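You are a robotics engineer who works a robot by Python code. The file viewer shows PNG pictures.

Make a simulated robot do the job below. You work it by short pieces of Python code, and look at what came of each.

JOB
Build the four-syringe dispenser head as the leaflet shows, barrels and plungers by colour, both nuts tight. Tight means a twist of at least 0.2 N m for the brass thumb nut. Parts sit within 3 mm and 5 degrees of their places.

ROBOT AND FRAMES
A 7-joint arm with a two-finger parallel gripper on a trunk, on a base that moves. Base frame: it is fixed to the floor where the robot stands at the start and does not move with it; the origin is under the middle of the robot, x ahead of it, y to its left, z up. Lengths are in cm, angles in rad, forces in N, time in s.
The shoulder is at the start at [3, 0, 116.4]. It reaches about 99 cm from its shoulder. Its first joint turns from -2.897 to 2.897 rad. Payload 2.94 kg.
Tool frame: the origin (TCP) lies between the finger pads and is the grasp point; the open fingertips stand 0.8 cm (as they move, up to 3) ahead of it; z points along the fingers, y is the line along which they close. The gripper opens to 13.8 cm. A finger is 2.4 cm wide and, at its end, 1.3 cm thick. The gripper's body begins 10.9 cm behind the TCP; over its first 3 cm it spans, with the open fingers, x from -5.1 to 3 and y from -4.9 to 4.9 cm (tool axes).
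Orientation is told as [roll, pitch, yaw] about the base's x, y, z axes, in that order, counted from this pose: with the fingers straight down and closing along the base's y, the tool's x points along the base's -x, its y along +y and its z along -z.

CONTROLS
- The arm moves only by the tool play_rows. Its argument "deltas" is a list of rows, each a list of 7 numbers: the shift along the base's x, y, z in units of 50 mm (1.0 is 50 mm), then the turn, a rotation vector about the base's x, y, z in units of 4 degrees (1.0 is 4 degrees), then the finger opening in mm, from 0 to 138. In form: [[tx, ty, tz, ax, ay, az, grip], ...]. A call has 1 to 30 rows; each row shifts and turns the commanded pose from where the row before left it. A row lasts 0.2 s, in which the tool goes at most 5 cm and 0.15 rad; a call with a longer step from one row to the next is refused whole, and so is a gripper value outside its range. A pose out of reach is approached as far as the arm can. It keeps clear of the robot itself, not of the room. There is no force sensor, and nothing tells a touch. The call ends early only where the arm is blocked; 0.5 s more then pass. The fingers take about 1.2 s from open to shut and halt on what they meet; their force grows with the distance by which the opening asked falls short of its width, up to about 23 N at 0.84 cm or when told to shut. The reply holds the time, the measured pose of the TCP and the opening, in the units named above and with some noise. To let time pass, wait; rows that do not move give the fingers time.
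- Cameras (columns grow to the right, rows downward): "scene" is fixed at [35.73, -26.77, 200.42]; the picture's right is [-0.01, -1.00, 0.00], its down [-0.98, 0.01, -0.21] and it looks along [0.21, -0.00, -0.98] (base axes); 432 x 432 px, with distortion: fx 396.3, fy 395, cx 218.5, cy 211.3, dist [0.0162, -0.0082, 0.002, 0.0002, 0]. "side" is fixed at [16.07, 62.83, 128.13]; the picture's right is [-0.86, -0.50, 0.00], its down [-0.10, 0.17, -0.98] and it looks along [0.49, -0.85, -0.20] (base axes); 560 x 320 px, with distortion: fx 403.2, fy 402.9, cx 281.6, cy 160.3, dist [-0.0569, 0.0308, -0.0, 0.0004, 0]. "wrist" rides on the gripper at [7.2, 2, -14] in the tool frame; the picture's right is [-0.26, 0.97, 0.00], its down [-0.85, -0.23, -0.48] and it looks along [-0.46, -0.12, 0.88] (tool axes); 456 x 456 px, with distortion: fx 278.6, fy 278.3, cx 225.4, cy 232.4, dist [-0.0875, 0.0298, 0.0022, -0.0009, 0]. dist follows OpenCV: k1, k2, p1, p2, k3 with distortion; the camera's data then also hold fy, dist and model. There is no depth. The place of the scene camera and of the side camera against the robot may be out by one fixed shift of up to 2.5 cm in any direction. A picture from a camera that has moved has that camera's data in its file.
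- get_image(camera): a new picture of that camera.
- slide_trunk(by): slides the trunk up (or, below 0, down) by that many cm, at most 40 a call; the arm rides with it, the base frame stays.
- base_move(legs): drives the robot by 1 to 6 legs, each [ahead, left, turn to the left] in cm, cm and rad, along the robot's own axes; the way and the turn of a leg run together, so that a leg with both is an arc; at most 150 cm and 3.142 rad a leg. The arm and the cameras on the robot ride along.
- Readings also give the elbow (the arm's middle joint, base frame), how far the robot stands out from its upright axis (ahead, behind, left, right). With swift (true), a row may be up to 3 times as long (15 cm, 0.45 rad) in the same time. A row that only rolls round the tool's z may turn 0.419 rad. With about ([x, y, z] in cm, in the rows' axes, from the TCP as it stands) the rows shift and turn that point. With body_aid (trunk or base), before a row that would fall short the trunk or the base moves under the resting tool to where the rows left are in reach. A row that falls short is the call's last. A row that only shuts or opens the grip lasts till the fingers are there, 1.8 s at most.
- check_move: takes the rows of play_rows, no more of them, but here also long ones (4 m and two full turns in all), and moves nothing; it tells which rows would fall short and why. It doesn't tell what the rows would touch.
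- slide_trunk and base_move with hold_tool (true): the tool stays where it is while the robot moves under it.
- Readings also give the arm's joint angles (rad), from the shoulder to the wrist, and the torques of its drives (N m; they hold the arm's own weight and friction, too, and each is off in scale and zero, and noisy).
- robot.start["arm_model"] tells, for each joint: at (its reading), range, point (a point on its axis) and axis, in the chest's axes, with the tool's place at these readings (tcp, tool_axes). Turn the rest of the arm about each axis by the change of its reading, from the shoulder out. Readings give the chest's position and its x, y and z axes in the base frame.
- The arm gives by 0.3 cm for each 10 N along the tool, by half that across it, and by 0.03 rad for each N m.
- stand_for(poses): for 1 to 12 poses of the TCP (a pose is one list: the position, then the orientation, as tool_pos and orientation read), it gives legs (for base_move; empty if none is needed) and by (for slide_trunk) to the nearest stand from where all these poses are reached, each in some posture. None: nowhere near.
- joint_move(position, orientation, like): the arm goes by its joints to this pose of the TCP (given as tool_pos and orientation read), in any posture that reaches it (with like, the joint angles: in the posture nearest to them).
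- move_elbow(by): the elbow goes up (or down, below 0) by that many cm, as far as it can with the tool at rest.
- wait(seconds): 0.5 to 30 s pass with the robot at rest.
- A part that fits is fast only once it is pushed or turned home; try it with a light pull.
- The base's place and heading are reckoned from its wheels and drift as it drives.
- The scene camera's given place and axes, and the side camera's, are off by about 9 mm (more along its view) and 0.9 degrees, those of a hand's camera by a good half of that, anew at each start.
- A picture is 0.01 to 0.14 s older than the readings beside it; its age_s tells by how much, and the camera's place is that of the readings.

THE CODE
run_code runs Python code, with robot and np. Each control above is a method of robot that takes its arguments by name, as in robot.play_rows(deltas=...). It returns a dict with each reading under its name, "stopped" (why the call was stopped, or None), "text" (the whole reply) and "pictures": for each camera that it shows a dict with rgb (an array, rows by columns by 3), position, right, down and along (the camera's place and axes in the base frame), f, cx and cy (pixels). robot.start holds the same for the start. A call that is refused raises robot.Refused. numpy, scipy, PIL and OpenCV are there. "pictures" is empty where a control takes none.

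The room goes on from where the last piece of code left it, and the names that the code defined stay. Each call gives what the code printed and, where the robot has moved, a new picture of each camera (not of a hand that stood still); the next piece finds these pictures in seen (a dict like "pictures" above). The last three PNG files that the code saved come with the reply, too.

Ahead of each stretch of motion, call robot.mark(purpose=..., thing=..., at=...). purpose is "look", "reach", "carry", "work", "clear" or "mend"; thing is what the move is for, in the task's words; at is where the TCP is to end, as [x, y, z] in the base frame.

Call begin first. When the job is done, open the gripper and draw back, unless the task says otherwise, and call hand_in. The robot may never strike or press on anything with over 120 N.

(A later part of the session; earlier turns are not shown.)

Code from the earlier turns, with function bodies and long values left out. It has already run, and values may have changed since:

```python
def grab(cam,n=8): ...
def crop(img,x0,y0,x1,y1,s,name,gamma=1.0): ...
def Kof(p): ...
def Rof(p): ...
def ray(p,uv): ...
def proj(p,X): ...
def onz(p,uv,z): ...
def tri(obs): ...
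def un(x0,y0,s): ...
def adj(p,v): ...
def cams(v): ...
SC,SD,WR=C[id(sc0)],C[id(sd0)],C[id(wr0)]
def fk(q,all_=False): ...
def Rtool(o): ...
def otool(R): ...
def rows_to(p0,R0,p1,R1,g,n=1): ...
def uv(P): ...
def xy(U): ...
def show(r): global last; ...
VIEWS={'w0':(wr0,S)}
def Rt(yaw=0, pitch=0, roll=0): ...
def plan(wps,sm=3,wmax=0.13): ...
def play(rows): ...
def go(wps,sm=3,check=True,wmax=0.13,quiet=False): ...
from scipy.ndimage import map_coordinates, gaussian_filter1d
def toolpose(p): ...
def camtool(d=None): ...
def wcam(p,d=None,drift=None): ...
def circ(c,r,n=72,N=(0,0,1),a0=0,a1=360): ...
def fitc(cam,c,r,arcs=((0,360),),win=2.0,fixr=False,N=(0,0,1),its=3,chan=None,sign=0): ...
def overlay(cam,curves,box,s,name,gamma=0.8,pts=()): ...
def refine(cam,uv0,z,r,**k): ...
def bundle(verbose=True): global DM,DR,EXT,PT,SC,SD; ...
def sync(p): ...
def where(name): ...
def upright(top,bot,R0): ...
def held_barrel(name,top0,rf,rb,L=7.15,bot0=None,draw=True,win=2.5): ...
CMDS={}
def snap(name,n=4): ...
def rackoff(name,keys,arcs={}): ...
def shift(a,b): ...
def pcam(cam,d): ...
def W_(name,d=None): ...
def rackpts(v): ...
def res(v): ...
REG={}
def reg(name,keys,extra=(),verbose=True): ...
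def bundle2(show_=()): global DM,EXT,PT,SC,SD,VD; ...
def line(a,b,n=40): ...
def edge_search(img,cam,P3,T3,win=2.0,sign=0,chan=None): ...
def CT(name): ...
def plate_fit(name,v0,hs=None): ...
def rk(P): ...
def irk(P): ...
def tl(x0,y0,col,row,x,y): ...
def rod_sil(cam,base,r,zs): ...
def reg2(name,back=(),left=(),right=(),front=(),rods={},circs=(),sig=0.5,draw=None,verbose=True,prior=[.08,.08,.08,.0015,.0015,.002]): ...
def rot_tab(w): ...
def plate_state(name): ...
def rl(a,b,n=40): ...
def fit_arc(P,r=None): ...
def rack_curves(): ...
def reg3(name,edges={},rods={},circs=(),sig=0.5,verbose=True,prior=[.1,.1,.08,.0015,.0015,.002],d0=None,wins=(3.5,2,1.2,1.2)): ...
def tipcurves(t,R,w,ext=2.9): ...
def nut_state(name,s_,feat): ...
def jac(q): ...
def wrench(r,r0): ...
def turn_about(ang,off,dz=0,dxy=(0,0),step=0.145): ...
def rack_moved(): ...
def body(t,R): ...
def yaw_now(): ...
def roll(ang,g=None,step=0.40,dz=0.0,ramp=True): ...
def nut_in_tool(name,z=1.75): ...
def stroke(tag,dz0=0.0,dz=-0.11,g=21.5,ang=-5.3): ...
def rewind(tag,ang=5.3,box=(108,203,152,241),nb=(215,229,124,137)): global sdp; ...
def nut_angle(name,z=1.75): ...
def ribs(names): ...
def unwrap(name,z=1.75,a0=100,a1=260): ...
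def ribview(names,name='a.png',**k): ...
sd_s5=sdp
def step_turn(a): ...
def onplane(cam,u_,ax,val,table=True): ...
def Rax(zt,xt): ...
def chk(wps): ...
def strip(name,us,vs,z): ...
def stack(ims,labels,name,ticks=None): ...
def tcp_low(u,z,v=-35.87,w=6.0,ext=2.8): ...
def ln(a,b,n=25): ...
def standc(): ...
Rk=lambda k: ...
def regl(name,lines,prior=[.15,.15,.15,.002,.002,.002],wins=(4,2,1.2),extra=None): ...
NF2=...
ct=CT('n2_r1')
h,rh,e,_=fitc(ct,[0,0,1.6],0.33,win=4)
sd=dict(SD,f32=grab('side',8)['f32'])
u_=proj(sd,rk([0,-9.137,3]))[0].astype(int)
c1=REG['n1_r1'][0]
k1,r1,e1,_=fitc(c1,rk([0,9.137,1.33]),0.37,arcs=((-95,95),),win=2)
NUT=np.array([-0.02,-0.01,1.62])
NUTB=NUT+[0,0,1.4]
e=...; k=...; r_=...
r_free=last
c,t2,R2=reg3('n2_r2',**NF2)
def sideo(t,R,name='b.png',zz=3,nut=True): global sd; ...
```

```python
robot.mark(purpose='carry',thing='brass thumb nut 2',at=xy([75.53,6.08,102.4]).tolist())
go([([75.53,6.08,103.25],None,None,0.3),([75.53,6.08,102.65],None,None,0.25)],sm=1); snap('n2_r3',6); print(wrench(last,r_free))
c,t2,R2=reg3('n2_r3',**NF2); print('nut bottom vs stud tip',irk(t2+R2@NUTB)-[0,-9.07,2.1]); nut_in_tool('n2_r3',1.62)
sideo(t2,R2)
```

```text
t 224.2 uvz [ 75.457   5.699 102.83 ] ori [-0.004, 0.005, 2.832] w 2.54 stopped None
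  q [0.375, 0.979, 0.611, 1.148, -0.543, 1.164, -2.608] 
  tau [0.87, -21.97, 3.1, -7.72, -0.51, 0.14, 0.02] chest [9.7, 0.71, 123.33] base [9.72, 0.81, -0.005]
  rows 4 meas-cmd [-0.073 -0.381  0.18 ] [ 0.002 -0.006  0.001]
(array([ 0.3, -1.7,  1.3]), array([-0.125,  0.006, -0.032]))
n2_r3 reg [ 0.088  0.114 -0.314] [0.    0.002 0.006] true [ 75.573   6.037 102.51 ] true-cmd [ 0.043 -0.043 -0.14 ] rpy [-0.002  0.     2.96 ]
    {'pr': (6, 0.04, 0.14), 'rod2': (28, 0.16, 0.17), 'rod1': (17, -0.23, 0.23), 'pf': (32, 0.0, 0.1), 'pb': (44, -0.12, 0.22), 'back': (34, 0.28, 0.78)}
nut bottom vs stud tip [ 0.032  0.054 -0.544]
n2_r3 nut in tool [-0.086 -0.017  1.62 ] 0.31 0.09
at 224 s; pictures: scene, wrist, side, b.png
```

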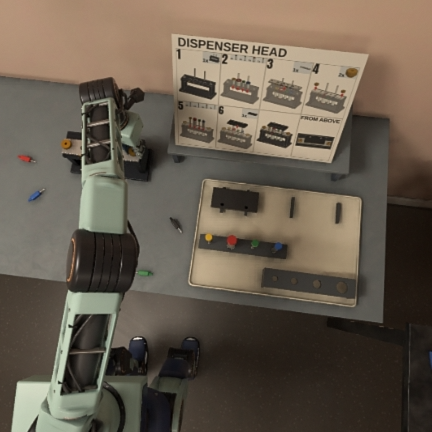

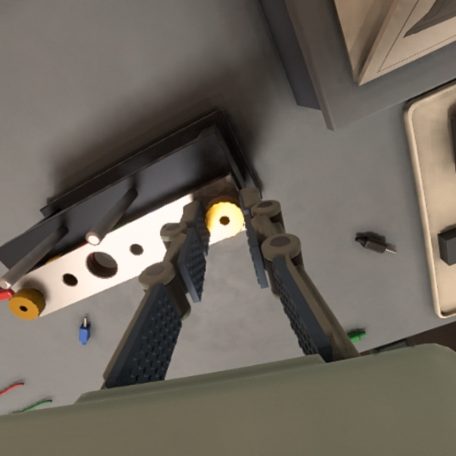

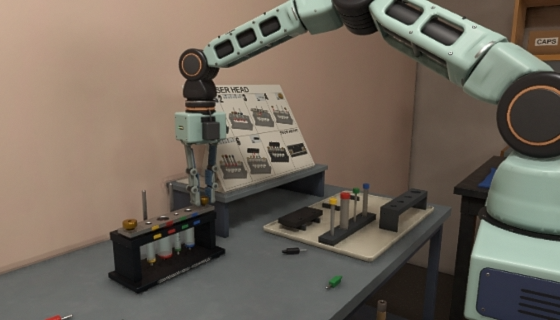

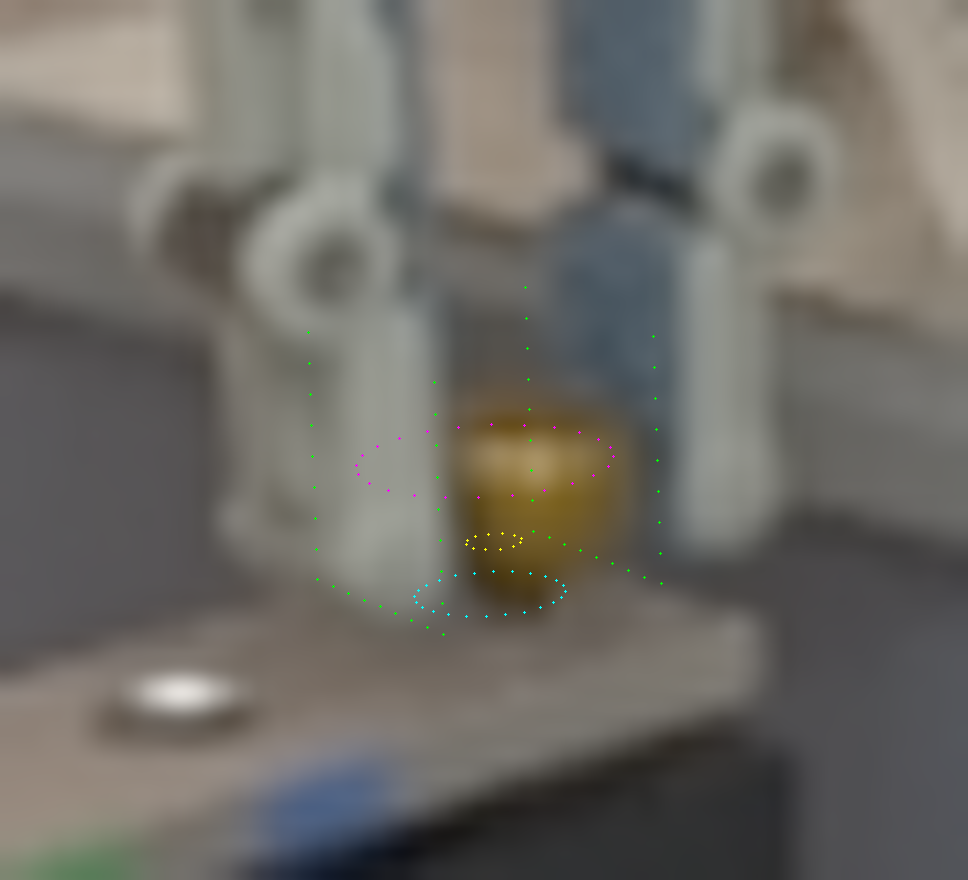

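```python
rack_moved()
sdn=grab('side',10)
for nm,b in (('rack right leg',(222,250,195,228)),('rack left',(245,290,105,140)),('plate right end',(204,213,206,220)),('tray',(195,250,260,330))):
    print(nm,shift(sd_s5['f32'][b[0]:b[1],b[2]:b[3]],sdn['f32'][b[0]:b[1],b[2]:b[3]]))
```

```text
side base L (array([ 0.21, -0.05], dtype=float32), 0.999) base R (array([0.14, 0.09], dtype=float32), 0.995) scene R (array([0.92, 0.11], dtype=float32), 0.952)
rack right leg (array([0.18, 0.04], dtype=float32), 0.994)
rack left (array([0.17, 0.05], dtype=float32), 0.994)
plate right end (array([1.21, 0.84], dtype=float32), 0.912)
tray (array([ 0.23, -0.09], dtype=float32), 0.899)
at 224 s; pictures: none, as the robot has not moved
```

```python
robot.mark(purpose='work',thing='brass thumb nut 2: start it on the stud',at=xy([75.53,6.15,102.35]).tolist())
go([([75.53,6.15,102.35],None,None,0.16)],sm=1); snap('n2_r4',6); print(wrench(last,r_free))
c,t2,R2=reg3('n2_r4',**NF2); print('nut bottom vs stud tip',irk(t2+R2@NUTB)-[0,-9.07,2.1]); nut_in_tool('n2_r4',1.62)
sdq=sd; sideo(t2,R2); print('finger shift in side view',shift(sdq['f32'][183:205,190:218],sd['f32'][183:205,190:218]))
```

```text
t 224.8 uvz [ 75.447   5.697 102.83 ] ori [-0.004, 0.007, 2.832] w 2.54 stopped None
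  q [0.375, 0.979, 0.611, 1.152, -0.543, 1.161, -2.606] 
  tau [0.18, -18.22, 2.6, -5.41, -0.17, 0.34, 0.06] chest [9.74, 0.78, 123.14] base [9.73, 0.81, -0.005]
  rows 2 meas-cmd [-0.083 -0.453  0.48 ] [ 0.002 -0.008  0.001]
(array([-0.8, -0.7, -4.6]), array([-0.134,  0.003, -0.071]))
n2_r4 reg [-0.069  0.085 -0.362] [0.001 0.006 0.004] true [ 75.572   6.043 102.504] true-cmd [ 0.042 -0.107  0.154] rpy [-0.002 -0.002  2.959]
    {'pr': (6, 0.04, 0.13), 'rod2': (28, 0.12, 0.14), 'rod1': (20, -0.29, 0.29), 'pf': (31, 0.02, 0.08), 'pb': (44, -0.21, 0.22), 'back': (35, 0.65, 0.82)}
nut bottom vs stud tip [ 0.024  0.06  -0.549]
n2_r4 nut in tool [-0.081 -0.022  1.62 ] 0.312 0.1
finger shift in side view (array([0.05, 0.01], dtype=float32), 0.998)
at 225 s; pictures: scene, wrist, side, b.png
```

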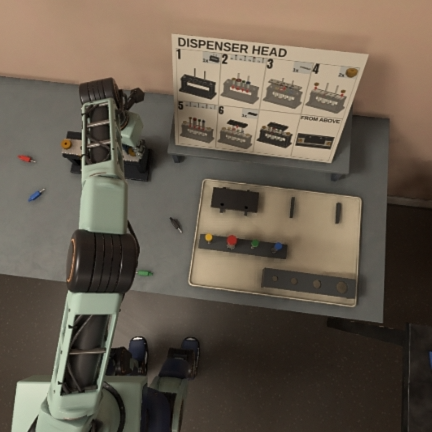

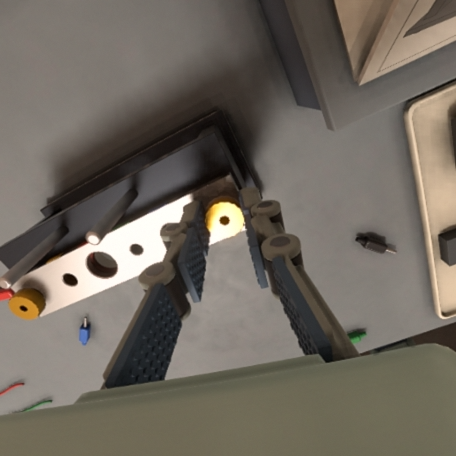

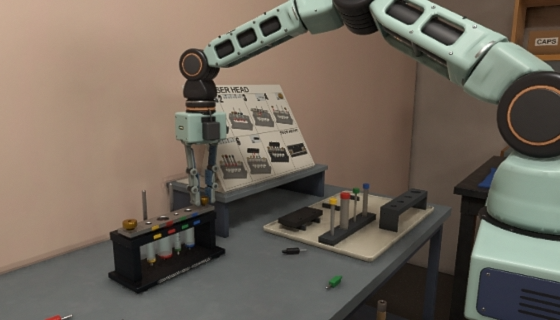

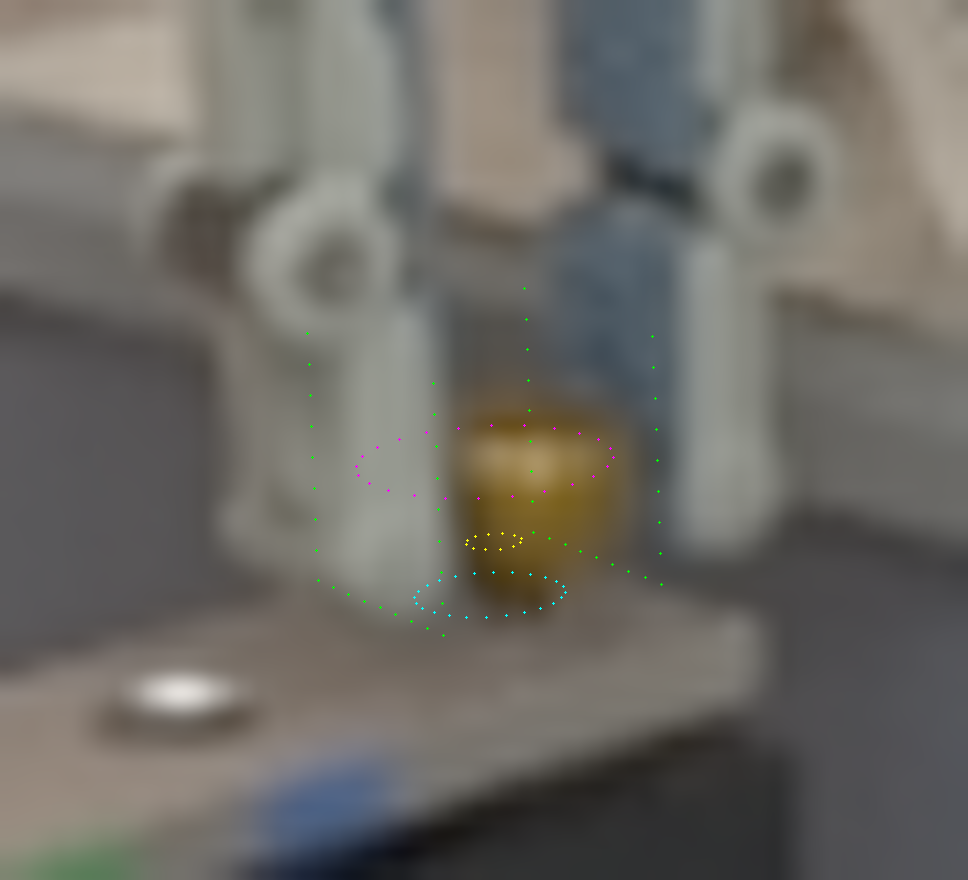

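```python
robot.mark(purpose='work',thing='brass thumb nut 2: screw it down',at=xy([75.53,6.15,102.3]).tolist())
r=roll(-5.35,dz=-0.02,step=0.30); snap('n2_t1',4); where('n2_t1'); print(wrench(last,r_free)); nut_in_tool('n2_t1',1.62)
crop(W_('n2_t1'),0,0,456,456,2.4,'a.png',0.8); sd=grab('side',8); crop(sd,180,178,224,218,22,'b.png',0.6)
```

```text
t 229.4 uvz [ 75.544   5.981 102.54 ] ori [-0.003, 0.007, -2.522] w 2.54 stopped None
  q [-0.188, 0.948, -0.476, 1.147, 0.429, 1.136, 2.227] 
  tau [0.47, -18.74, -3.31, -5.98, -0.24, 0.44, 0.07] chest [9.64, 0.77, 123.17] base [9.72, 0.8, -0.005]
  meas-cmd [ 0.014 -0.169  0.21 ] [ 0.007 -0.004 -0.003]
n2_t1 tool [ 75.494   5.984 102.84 ] rpy(table) [-0.004  0.005 -2.401] cmd [ 75.53   6.15 102.33]
(array([-1.9, -3.4,  1.6]), array([ 0.182,  0.006, -0.129]))
n2_t1 nut in tool [-0.082 -0.017  1.62 ] 0.328 0.09
at 229 s; pictures: scene, wrist, side, a.png, b.png
```

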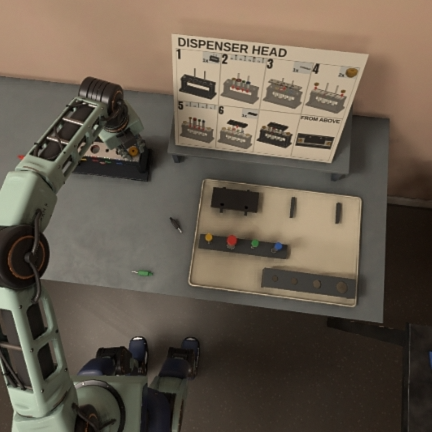

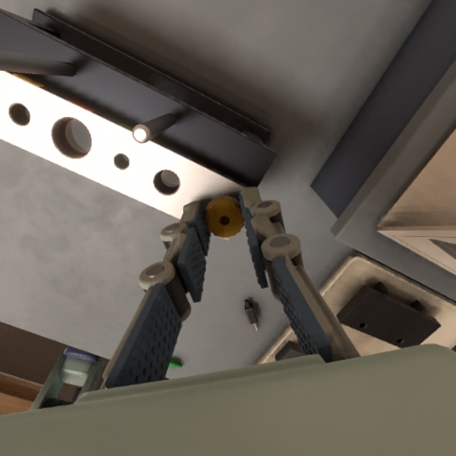

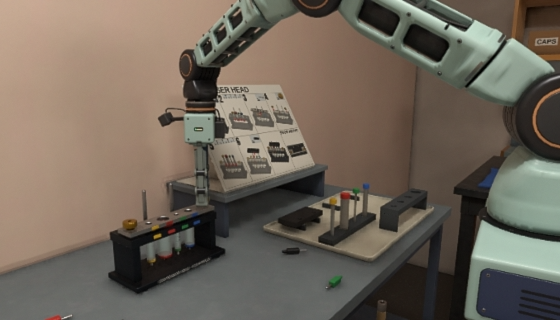

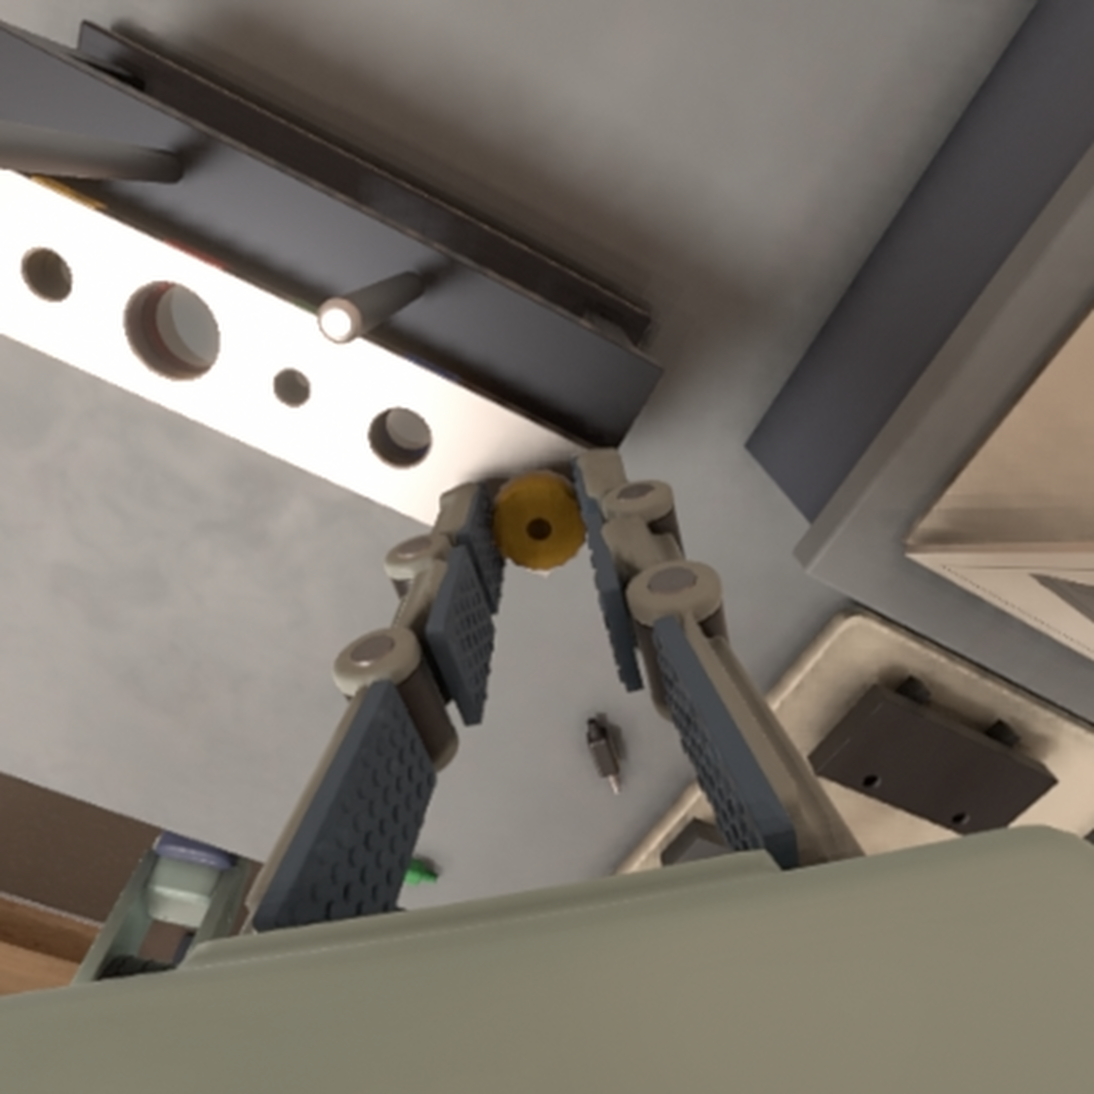

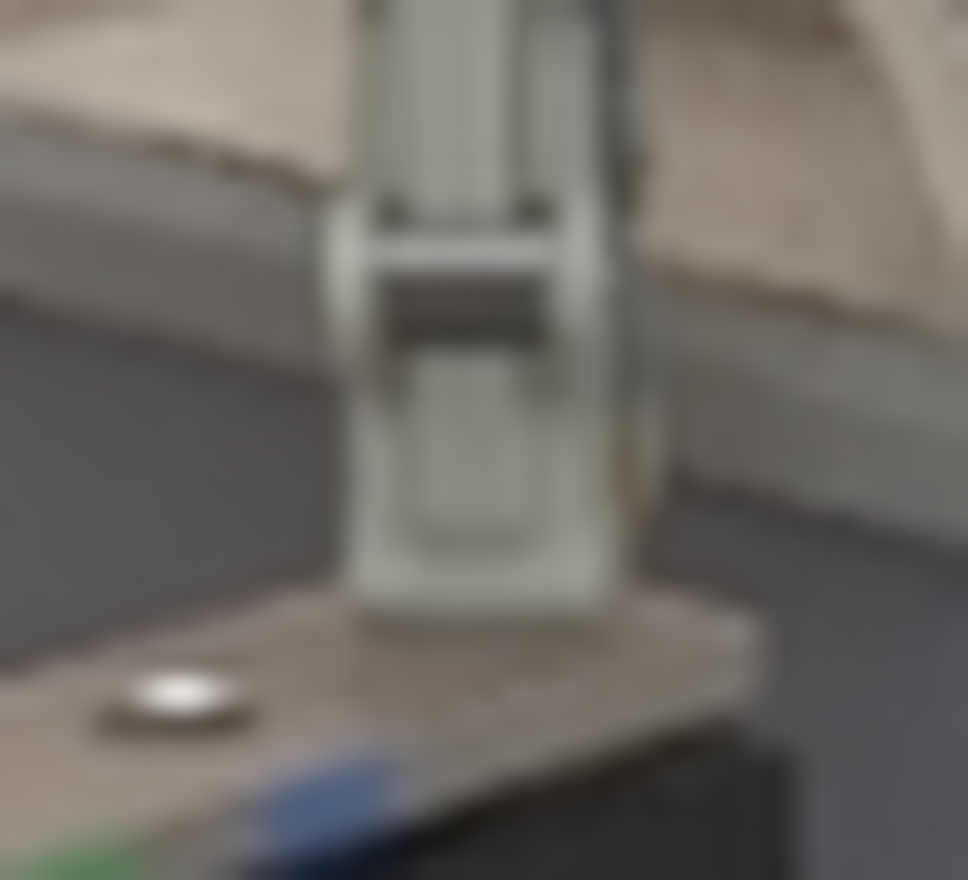

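```python
rA=last; sdA=sd
robot.mark(purpose='work',thing='brass thumb nut 2: light pull to check the thread has caught',at=xy([75.53,6.15,102.9]).tolist())
go([([75.53,6.15,102.9],None,None,0.3)],sm=1); snap('n2_t2',4); print(wrench(last,rA)); nut_in_tool('n2_t2',1.62)
sd=grab('side',8); print('finger shift px',shift(sdA['f32'][183:208,192:212],sd['f32'][183:208,192:212]))
print('wrist view shift',shift(VIEWS['n2_t1'][0]['f32'][120:200,40:190],VIEWS['n2_t2'][0]['f32'][120:200,40:190]))
```

```text
t 229.9 uvz [ 75.554   5.982 102.54 ] ori [-0.003, 0.003, -2.521] w 2.54 stopped None
  q [-0.188, 0.944, -0.476, 1.15, 0.428, 1.138, 2.227] 
  tau [0.04, -27.04, -4.91, -9.56, -0.14, 0.22, -0.06] chest [9.75, 0.71, 123.23] base [9.72, 0.8, -0.005]
  rows 2 meas-cmd [ 0.024 -0.168 -0.36 ] [ 0.004 -0.001 -0.002]
(array([ 0.6,  0.3, 12.5]), array([ 0.013, -0.029,  0.127]))
n2_t2 nut in tool [-0.083 -0.017  1.62 ] 0.327 0.1
finger shift px (array([-0.07, -0.01], dtype=float32), 0.995)
wrist view shift (array([-0.  ,  0.05], dtype=float32), 1.0)
at 230 s; pictures: scene, wrist, side
```

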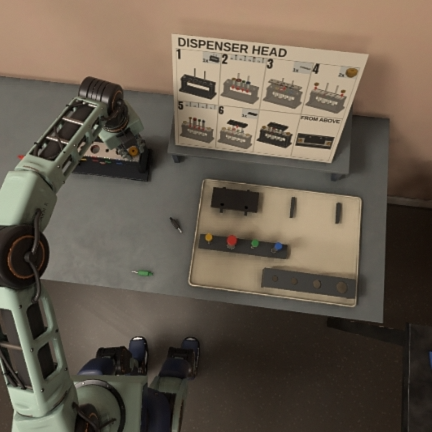

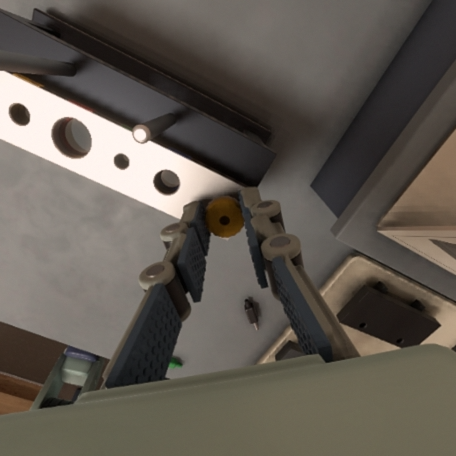

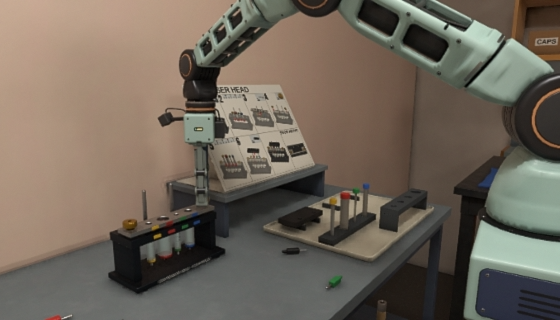

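```python
print([(n,round(CMDS[n][0][2],2),VIEWS[n][1]['tool_pos'][2],VIEWS[n][1]['joint torques'][6]) for n in ['n1_o4','n1_s3a','n1_s3b','n1_s4a','n1_s4b','n1_s5a','n1_s5b','n1_s5o','n1_s6_0','n1_s6_3','n1_f0','n1_g2','n1_o7','n1_h6']])
robot.mark(purpose='work',thing='brass thumb nut 2: screw it down',at=xy([75.53,6.15,102.4]).tolist())
go([([75.53,6.15,102.55],None,34,1)],sm=1,quiet=True)
r=roll(5.3); snap('n2_o1',3); nut_in_tool('n2_o1',1.72); where('n2_o1'); c,t2,R2=reg3('n2_o1',**NF2)
sdp=grab('side',8); crop(sdp,180,178,224,218,22,'b.png',0.6); sd_o1=sdp
```

```text
[('n1_o4', np.float64(102.6), 102.89, 0.04), ('n1_s3a', np.float64(102.43), 102.76, 0.0), ('n1_s3b', np.float64(102.32), 102.52, 0.02), ('n1_s4a', np.float64(102.32), 102.46, -0.01), ('n1_s4b', np.float64(102.23), 102.42, 0.03), ('n1_s5a', np.float64(102.23), 102.44, -0.06), ('n1_s5b', np.float64(102.18), 102.33, -0.06), ('n1_s5o', np.float64(102.18), 102.37, 0.03), ('n1_s6_0', np.float64(102.18), 102.33, 0.06), ('n1_s6_3', np.float64(102.18), 102.41, 0.15), ('n1_f0', np.float64(102.18), 102.4, 0.18), ('n1_g2', np.float64(102.18), 102.35, 0.2), ('n1_o7', np.float64(102.18), 102.39, 0.03), ('n1_h6', np.float64(102.18), 102.33, 0.14)]
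t 234.4 uvz [ 75.352   5.907 102.73 ] ori [-0.001, 0.002, 2.784] w 3.44 stopped None
  q [0.365, 0.976, 0.599, 1.147, -0.534, 1.166, -2.56] 
  tau [0.43, -20.77, 4.11, -6.43, 0.03, -0.06, 0.0] chest [9.67, 0.66, 123.17] base [9.72, 0.81, -0.005]
  meas-cmd [-0.178 -0.243  0.18 ] [ 0.    -0.002  0.003]
n2_o1 nut in tool [0.014 0.071 1.72 ] 0.311 0.09
n2_o1 tool [ 75.533   5.941 102.926] rpy(table) [0.001 0.    2.907] cmd [ 75.53   6.15 102.55]
n2_o1 reg [-0.059  0.232 -0.727] [ 0.027  0.024 -0.007] true [ 75.474   6.173 102.199] true-cmd [-0.056  0.023 -0.351] rpy [-0.015 -0.032  2.9  ]
    {'pr': (6, -0.41, 0.41), 'rod2': (28, -0.2, 0.2), 'rod1': (20, -0.11, 0.35), 'pf': (30, -0.01, 0.19), 'pb': (44, -0.16, 0.2), 'left': (4, 0.29, 0.29), 'back': (63, 0.28, 0.28)}
at 234 s; pictures: scene, wrist, side, b.png
```

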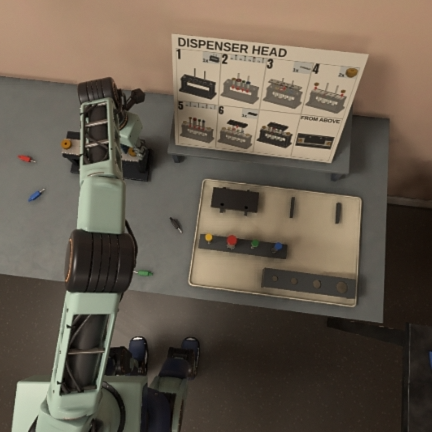

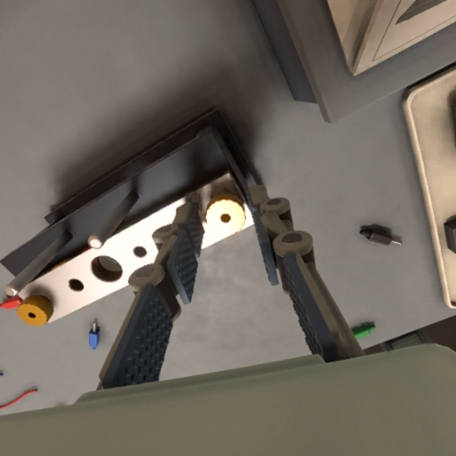

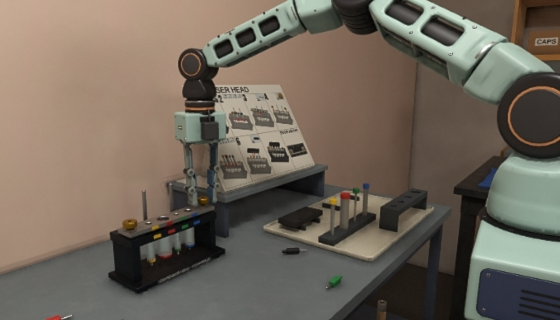

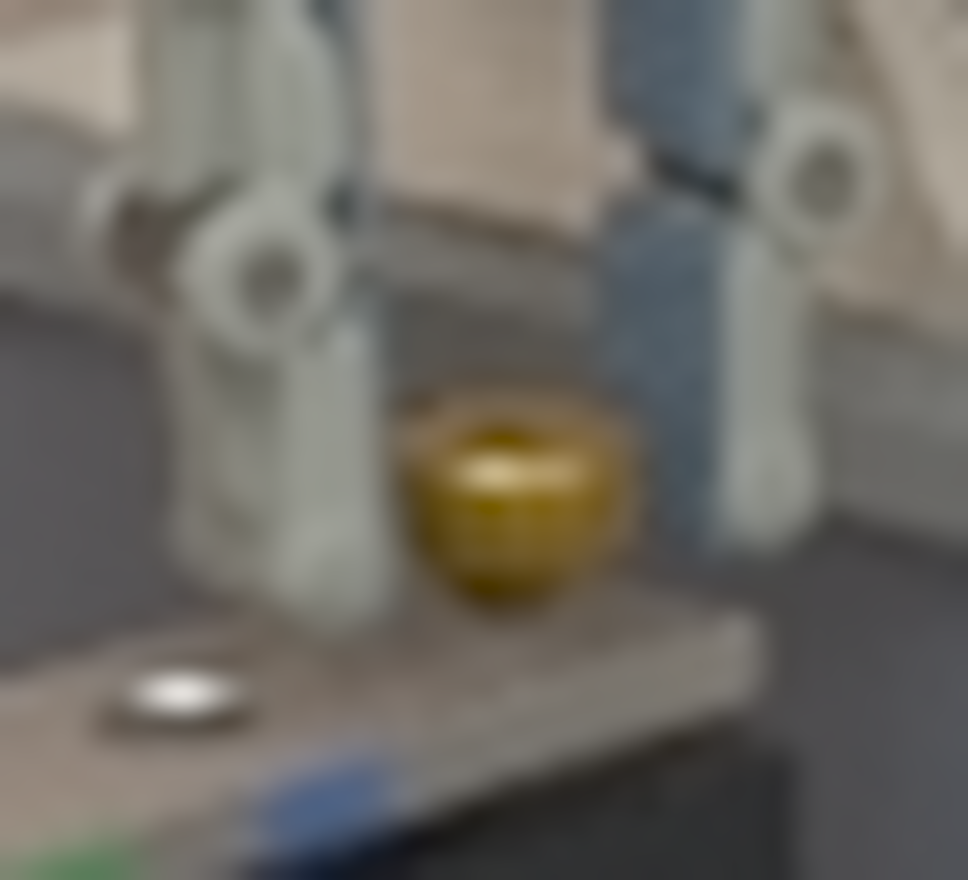

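```python
BX=(180,178,224,218); NB=(194,207,197,209)
robot.mark(purpose='work',thing='brass thumb nut 2: screw it down',at=xy([75.55,6.09,102.3]).tolist())
go([([75.55,6.09,102.52],None,27,1),(None,None,21.5,1),(None,None,21.5,1)],sm=1,quiet=True); print('grip',last['gripper_width'],last['joint torques'])
snap('n2_s2a',2); roll(-5.3,dz=-0.10,step=0.36); snap('n2_s2b',2)
rewind('n2_s2',box=BX,nb=NB)
stroke('n2_s3',0,-0.10); rewind('n2_s3',box=BX,nb=NB)
```

```text
grip 2.57 [-0.21, -19.72, 3.7, -5.88, 0.23, 0.01, 0.03]
t 238.9 uvz [ 75.373   5.9   102.65 ] ori [-0.003, 0.012, -2.52] w 2.52 stopped None
  q [-0.185, 0.944, -0.468, 1.157, 0.426, 1.126, 2.224] 
  tau [0.53, -19.86, -4.13, -6.15, -0.39, -0.19, 0.01] chest [9.57, 0.67, 123.44] base [9.72, 0.8, -0.005]
  meas-cmd [-0.177 -0.19   0.23 ] [ 0.009 -0.008 -0.001]
t 243.1 uvz [ 75.289   5.759 102.54 ] ori [0.0, 0.002, 2.786] w 3.4 stopped None
  q [0.37, 0.981, 0.604, 1.147, -0.541, 1.164, -2.559] 
  tau [0.56, -21.03, 4.11, -6.18, -0.08, -0.02, -0.03] chest [9.6, 0.68, 123.44] base [9.72, 0.8, -0.005]
  meas-cmd [-0.261 -0.331  0.12 ] [-0.001 -0.002  0.005]
n2_s2o nut in tool [-0.116 -0.086  1.75 ] 0.308 0.1
n2_s2o tool [ 75.576   5.787 102.737] rpy(table) [0.002 0.001 2.906] cmd [ 75.55   6.09 102.42]
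nut shift in side view (array([0.38, 0.32], dtype=float32), 0.868)
grip 2.47 [1.53, -20.97, 2.75, -6.99, -0.49, 0.21, 0.04]
t 248.0 uvz [ 75.385   5.881 102.5  ] ori [0.0, 0.006, -2.517] w 2.47 stopped None
  q [-0.185, 0.949, -0.466, 1.15, 0.419, 1.129, 2.231] 
  tau [1.25, -19.57, -3.61, -6.57, -0.17, -0.1, -0.02] chest [9.58, 0.7, 123.45] base [9.73, 0.8, -0.005]
  meas-cmd [-0.165 -0.209  0.18 ] [ 0.004 -0.005  0.002]
t 252.2 uvz [ 75.375   5.628 102.5  ] ori [-0.001, 0.005, 2.784] w 3.35 stopped None
  q [0.374, 0.981, 0.607, 1.155, -0.546, 1.154, -2.555] 
  tau [0.44, -21.14, 3.89, -6.52, 0.12, -0.08, 0.03] chest [9.6, 0.67, 123.44] base [9.72, 0.8, -0.005]
  meas-cmd [-0.175 -0.462  0.18 ] [-0.001 -0.005  0.003]
n2_s3o nut in tool [-0.158 -0.139  1.75 ] 0.312 0.1
n2_s3o tool [ 75.539   5.862 102.601] rpy(table) [0.002 0.004 2.907] cmd [ 75.55   6.09 102.32]
nut shift in side view (array([0.26, 0.39], dtype=float32), 0.962)
at 252 s; pictures: scene, wrist, side, b.png
```

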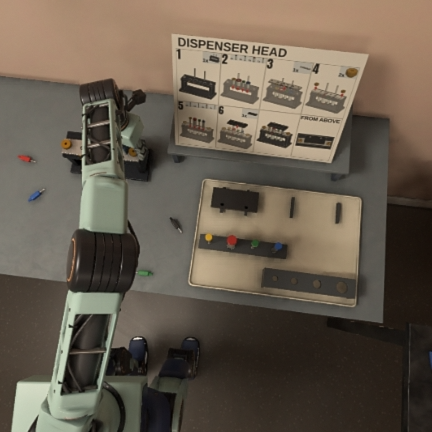

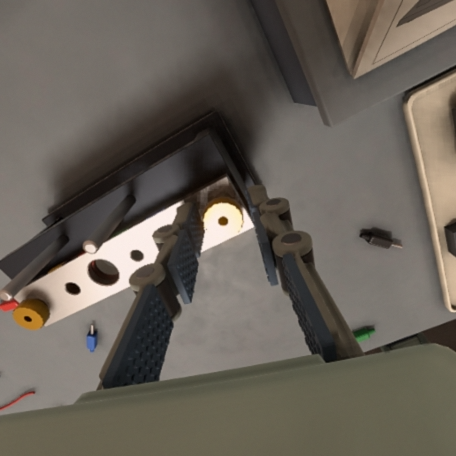

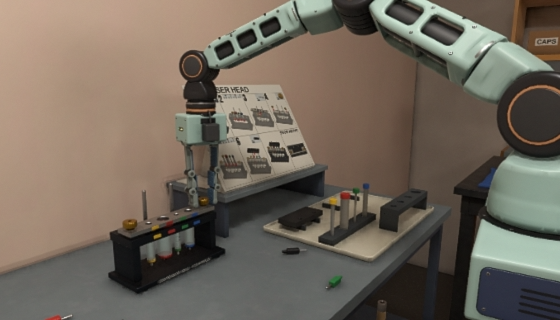

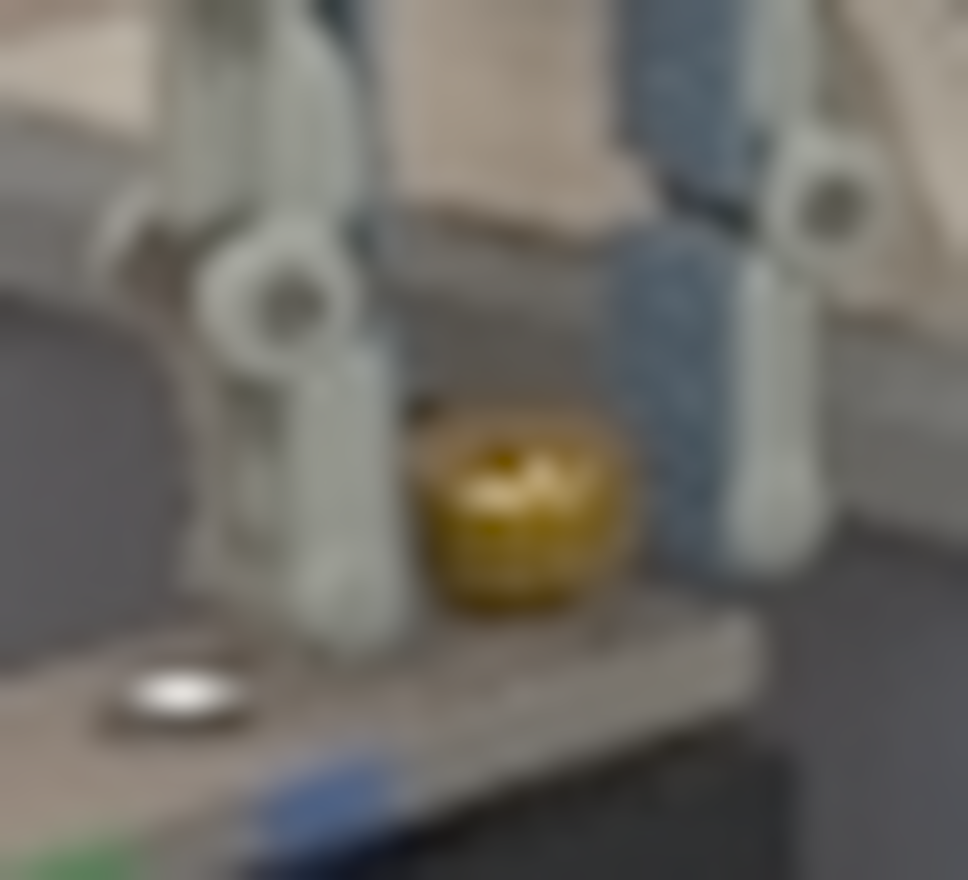

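```python
robot.mark(purpose='work',thing='brass thumb nut 2: screw it down',at=xy([75.52,6.16,102.24]).tolist())
go([([75.52,6.16,102.32],None,27,1),(None,None,21.5,1),(None,None,21.5,1)],sm=1,quiet=True); print('grip',last['gripper_width'],last['joint torques'])
snap('n2_s4a',3); roll(-5.3,dz=-0.08,step=0.36); snap('n2_s4b',3)
def lobes(name,z=1.68):
    ct=CT(name); h,_,_,_=fitc(ct,[0,0,z],0.33,win=4); an=np.radians(np.r_[np.arange(125,235,1.0),np.arange(-55,55,1.0)]); rr=np.arange(1.05,1.45,0.01)
    P=h+np.stack([np.cos(an)[:,None]*rr,np.sin(an)[:,None]*rr,0*an[:,None]*rr],-1); q=proj(ct,P.reshape(-1,3)); im=np.stack([map_coordinates(ct['f32'][...,k],[q[:,1],q[:,0]],order=3) for k in range(3)],-1).reshape(len(an),len(rr),3)
    s=(im[...,0]-im[...,2]); s=s[:110]; s=s/np.maximum(s[:,:5].mean(1,keepdims=True),1); prof=np.clip(s,0,1).sum(1); prof-=gaussian_filter1d(prof,10); z_=np.mean(prof*np.exp(-18j*an[:110]))
    return round(float(np.degrees(np.angle(z_))/18),1),round(float(abs(z_)),2)
for n in ['n2_s2a','n2_s2b','n2_s3a','n2_s3b','n2_s4a','n2_s4b','n1_s4a','n1_s4b','n1_s5a','n1_s5b']: print(n,lobes(n))
```

```text
grip 2.57 [0.2, -20.68, 3.77, -6.84, -0.05, 0.09, -0.01]
t 256.8 uvz [ 75.412   5.824 102.54 ] ori [0.001, 0.004, -2.515] w 2.52 stopped None
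  q [-0.187, 0.948, -0.468, 1.152, 0.421, 1.129, 2.225] 
  tau [-0.08, -21.49, -3.32, -6.76, 0.14, 0.08, 0.05] chest [9.57, 0.73, 123.08] base [9.73, 0.81, -0.005]
  meas-cmd [-0.108 -0.336  0.3  ] [ 0.002 -0.004  0.004]
n2_s2a (-3.7, 0.17)
n2_s2b (-4.5, 0.13)
n2_s3a (-4.6, 0.2)
n2_s3b (-4.1, 0.25)
n2_s4a (-4.3, 0.26)
n2_s4b (-5.8, 0.26)
n1_s4a (-4.3, 0.17)
n1_s4b (3.7, 0.29)
n1_s5a (9.8, 0.1)
n1_s5b (5.0, 0.23)
at 257 s; pictures: scene, wrist, side
```

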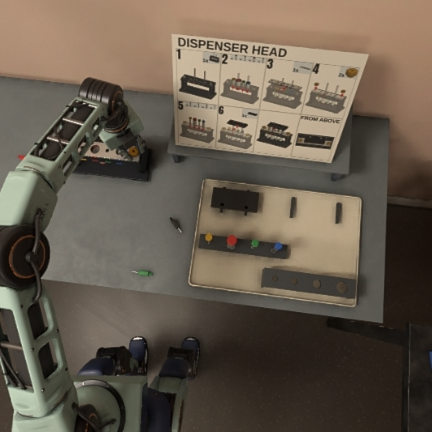

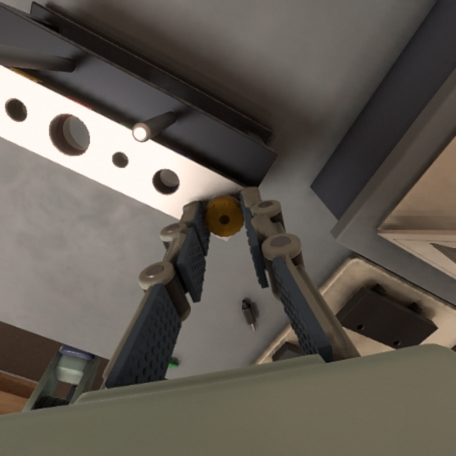

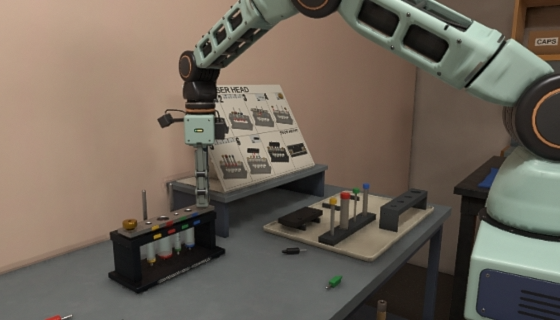

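```python
robot.mark(purpose='work',thing='brass thumb nut 2: screw it down',at=xy([75.52,6.16,102.18]).tolist())
rewind('n2_s4',box=BX,nb=NB)
stroke('n2_s5',0,-0.06,ang=-4.9)
print([lobes(n) for n in ['n2_s5a','n2_s5b']]); ribview(['n2_s4a','n2_s4b','n2_s5a','n2_s5b'])
```

```text
t 260.7 uvz [ 75.351   5.827 102.27 ] ori [-0.002, 0.004, 2.789] w 3.37 stopped None
  q [0.374, 0.981, 0.607, 1.154, -0.545, 1.155, -2.559] 
  tau [0.47, -20.26, 4.13, -6.83, 0.01, -0.02, -0.01] chest [9.57, 0.71, 123.08] base [9.72, 0.81, -0.005]
  meas-cmd [-0.169 -0.333  0.03 ] [ 0.    -0.004  0.008]
n2_s4o nut in tool [-0.144 -0.1    1.75 ] 0.312 0.1
n2_s4o tool [ 75.706   5.853 102.349] rpy(table) [0.    0.004 2.909] cmd [ 75.52   6.16 102.24]
nut shift in side view (array([-0.15,  0.35], dtype=float32), 0.889)
grip 2.56 [-0.01, -21.26, 3.4, -6.7, -0.13, 0.0, -0.01]
t 265.1 uvz [ 75.337   5.946 102.54 ] ori [-0.004, 0.002, -2.112] w 2.56 stopped None
  q [-0.143, 0.939, -0.384, 1.141, 0.346, 1.124, 1.864] 
  tau [-0.29, -20.87, -3.23, -7.08, 0.07, -0.07, 0.13] chest [9.7, 0.7, 123.14] base [9.72, 0.8, -0.005]
  meas-cmd [-0.183 -0.214  0.36 ] [0.004 0.002 0.007]
[(-7.1, 0.14), (9.2, 0.2)]
at 265 s; pictures: scene, wrist, side, b.png, a.png
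```

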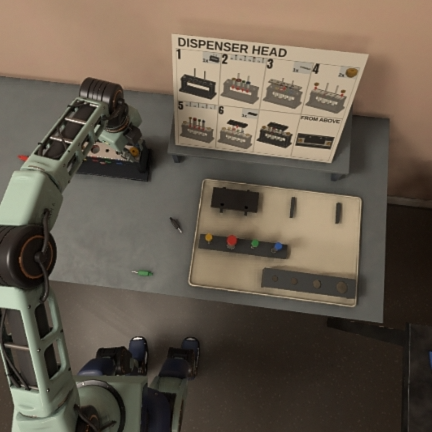

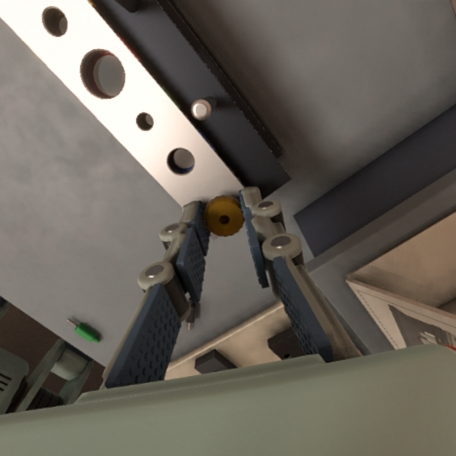

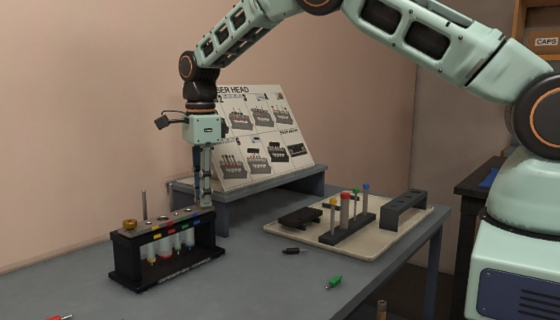

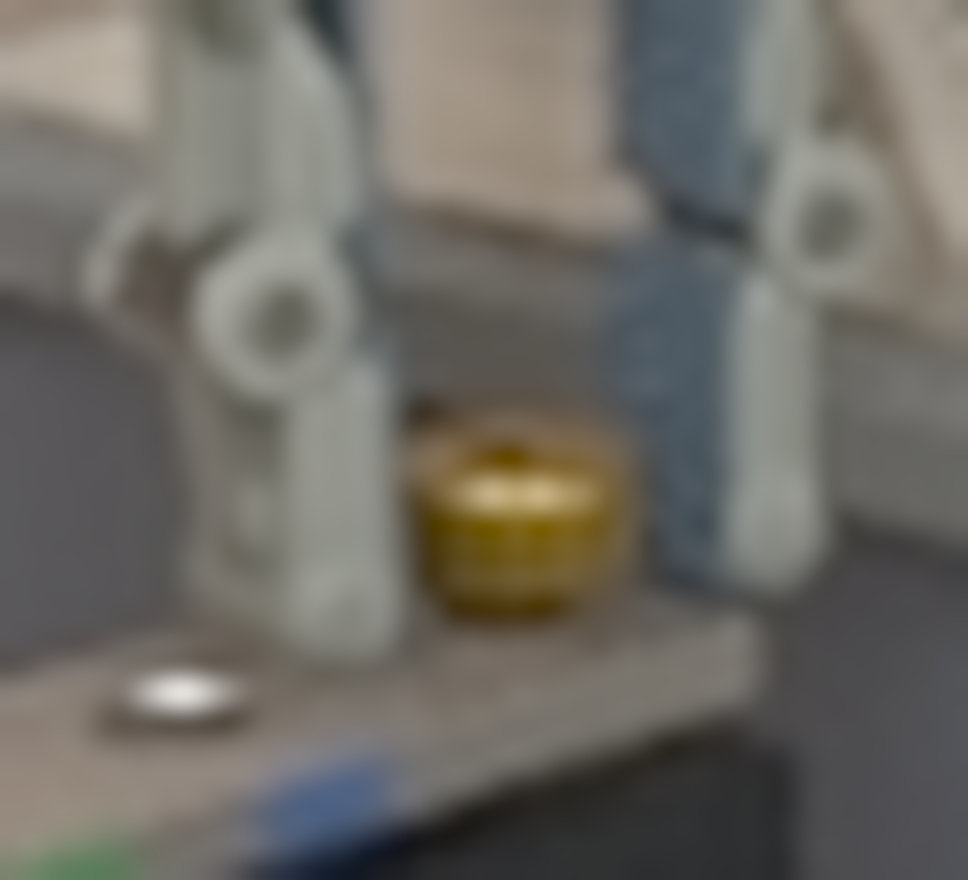

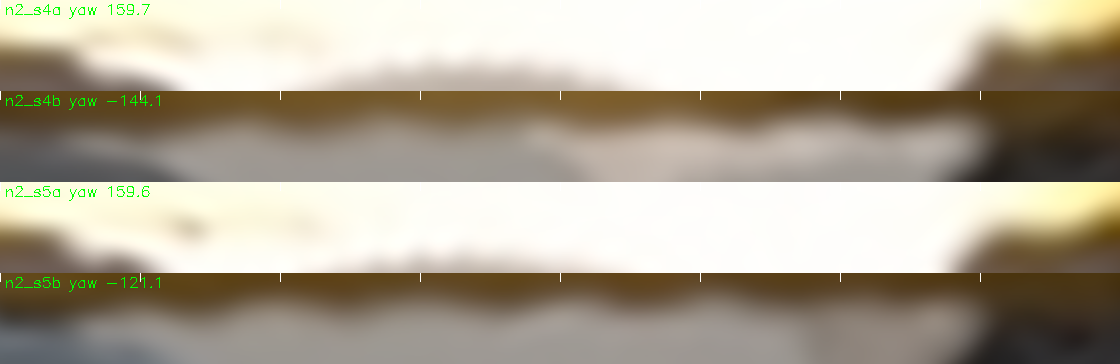

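```python
robot.mark(purpose='work',thing='brass thumb nut 2: tighten',at=xy([75.52,6.16,102.18]).tolist())
go([(None,None,0,1)],sm=1,quiet=True); print(last['gripper_width'],last['joint torques']); snap('n2_h',3); print(lobes('n2_h'))
T=[]
for i in range(6):
    r=step_turn(-0.05); snap(f'n2_h{i}',3); T.append(r['joint torques'][6]); print('   lobes',lobes(f'n2_h{i}'))
    if len(T)>=2 and min(T[-2:])>=0.27: break
ribview(['n2_h']+[f'n2_h{k}' for k in range(i+1)])
```

```text
2.56 [0.16, -21.56, -2.62, -7.04, 0.1, 0.04, 0.02]
(8.8, 0.13)
266.1 w 2.56 tau [-0.36, -20.63, -3.34, -7.16, 0.14, 0.04, 0.18] lag 0.013 None
   lobes (7.7, 0.1)
266.6 w 2.56 tau [0.0, -20.8, -3.12, -5.89, -0.03, 0.55, 0.19] lag 0.012 None
   lobes (8.6, 0.27)
267.0 w 2.56 tau [-0.25, -20.44, -3.1, -6.98, 0.17, 0.43, 0.14] lag 0.012 None
   lobes (9.7, 0.21)
267.4 w 2.56 tau [-0.16, -20.64, -3.63, -7.0, 0.16, 0.19, 0.15] lag 0.011 None
   lobes (-8.8, 0.14)
267.9 w 2.56 tau [-0.35, -19.34, -3.01, -6.61, 0.24, 0.15, 0.16] lag 0.015 None
   lobes (8.8, 0.13)
268.3 w 2.56 tau [-0.41, -19.34, -3.1, -5.9, 0.36, 0.09, 0.18] lag 0.013 None
   lobes (8.9, 0.13)
at 268 s; pictures: scene, wrist, side, a.png
```

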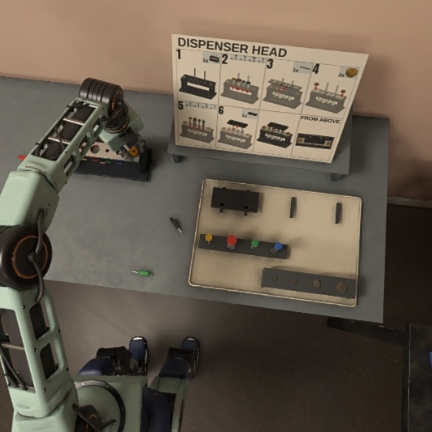

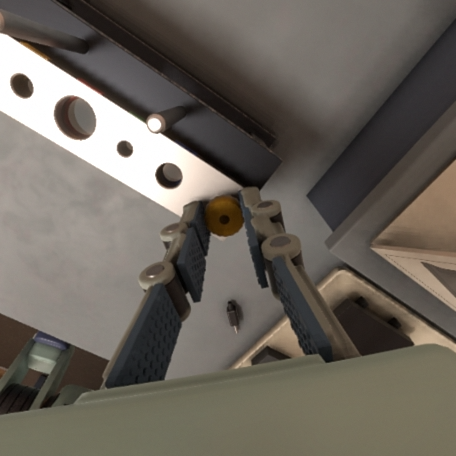

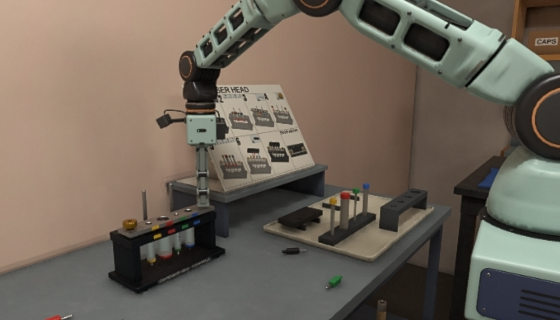

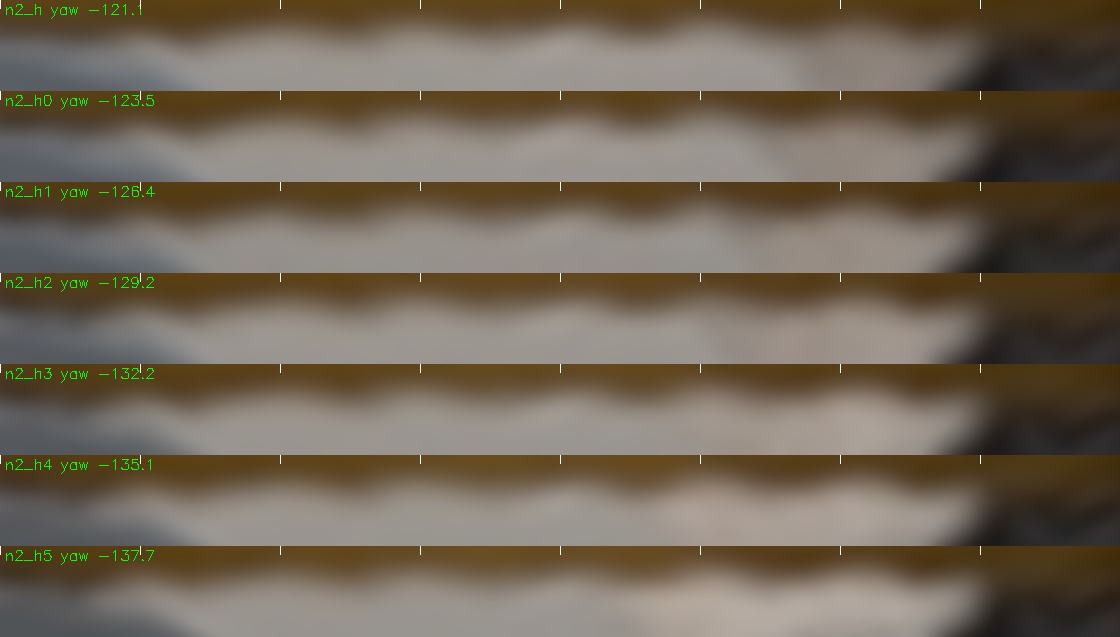

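```python
print([(n,VIEWS[n][1]['joint torques'][6],round(otool(toolpose(VIEWS[n][0])[1])[2],3)) for n in VIEWS if n.startswith(('n1_s6','n1_f','n1_g','n1_h'))])
T=[]; NM=['n2_h5']
for i in range(6,14):
    r=step_turn(-0.07); snap(f'n2_h{i}',3); NM.append(f'n2_h{i}'); T.append(r['joint torques'][6]); print('   lobes',lobes(f'n2_h{i}'),r['joint angles'][6])
    if len(T)>=2 and min(T[-2:])>=0.26: break
ribview(NM)
```

```text
[('n1_grip', 0.0, np.float64(-0.119)), ('n1_s6_0', 0.06, np.float64(1.686)), ('n1_s6_1', 0.07, np.float64(0.387)), ('n1_s6_2', -0.09, np.float64(-0.917)), ('n1_s6_3', 0.15, np.float64(-2.216)), ('n1_f0', 0.18, np.float64(-2.36)), ('n1_f1', 0.1, np.float64(-2.516)), ('n1_f2', 0.04, np.float64(-2.666)), ('n1_g0', 0.11, np.float64(-2.681)), ('n1_g1', 0.1, np.float64(-2.696)), ('n1_g2', 0.2, np.float64(-2.708)), ('n1_h', -0.04, np.float64(-0.116)), ('n1_h0', 0.17, np.float64(-0.152)), ('n1_h1', 0.24, np.float64(-0.205)), ('n1_h2', 0.27, np.float64(-0.251)), ('n1_h3', 0.3, np.float64(-0.305)), ('n1_h4', 0.29, np.float64(-0.347)), ('n1_h5', 0.23, np.float64(-0.402)), ('n1_h6', 0.14, np.float64(-0.46))]
268.8 w 2.56 tau [0.12, -20.65, -3.91, -6.38, 0.08, 0.02, 0.23] lag 0.008 None
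   lobes (-9.2, 0.21) 2.196
269.3 w 2.56 tau [-0.14, -19.88, -3.25, -5.87, 0.24, 0.05, 0.22] lag 0.01 None
   lobes (9.7, 0.15) 2.258
269.7 w 2.56 tau [0.18, -19.19, -3.31, -6.14, 0.2, 0.29, 0.2] lag 0.016 None
   lobes (9.1, 0.24) 2.316
270.3 w 2.56 tau [-0.04, -20.3, -3.75, -6.62, 0.18, 0.32, 0.27] lag 0.014 None
   lobes (9.1, 0.3) 2.382
270.7 w 2.56 tau [-0.14, -19.38, -3.63, -5.7, 0.22, 0.09, 0.2] lag 0.012 None
   lobes (9.5, 0.29) 2.445
271.3 w 2.56 tau [0.53, -20.12, -4.59, -6.53, 0.12, 0.4, 0.27] lag 0.016 None
   lobes (8.7, 0.32) 2.506
271.9 w 2.56 tau [-0.3, -20.67, -4.05, -6.48, 0.3, 0.17, 0.28] lag 0.013 None
   lobes (8.9, 0.32) 2.573
at 272 s; pictures: scene, wrist, side, a.png
```

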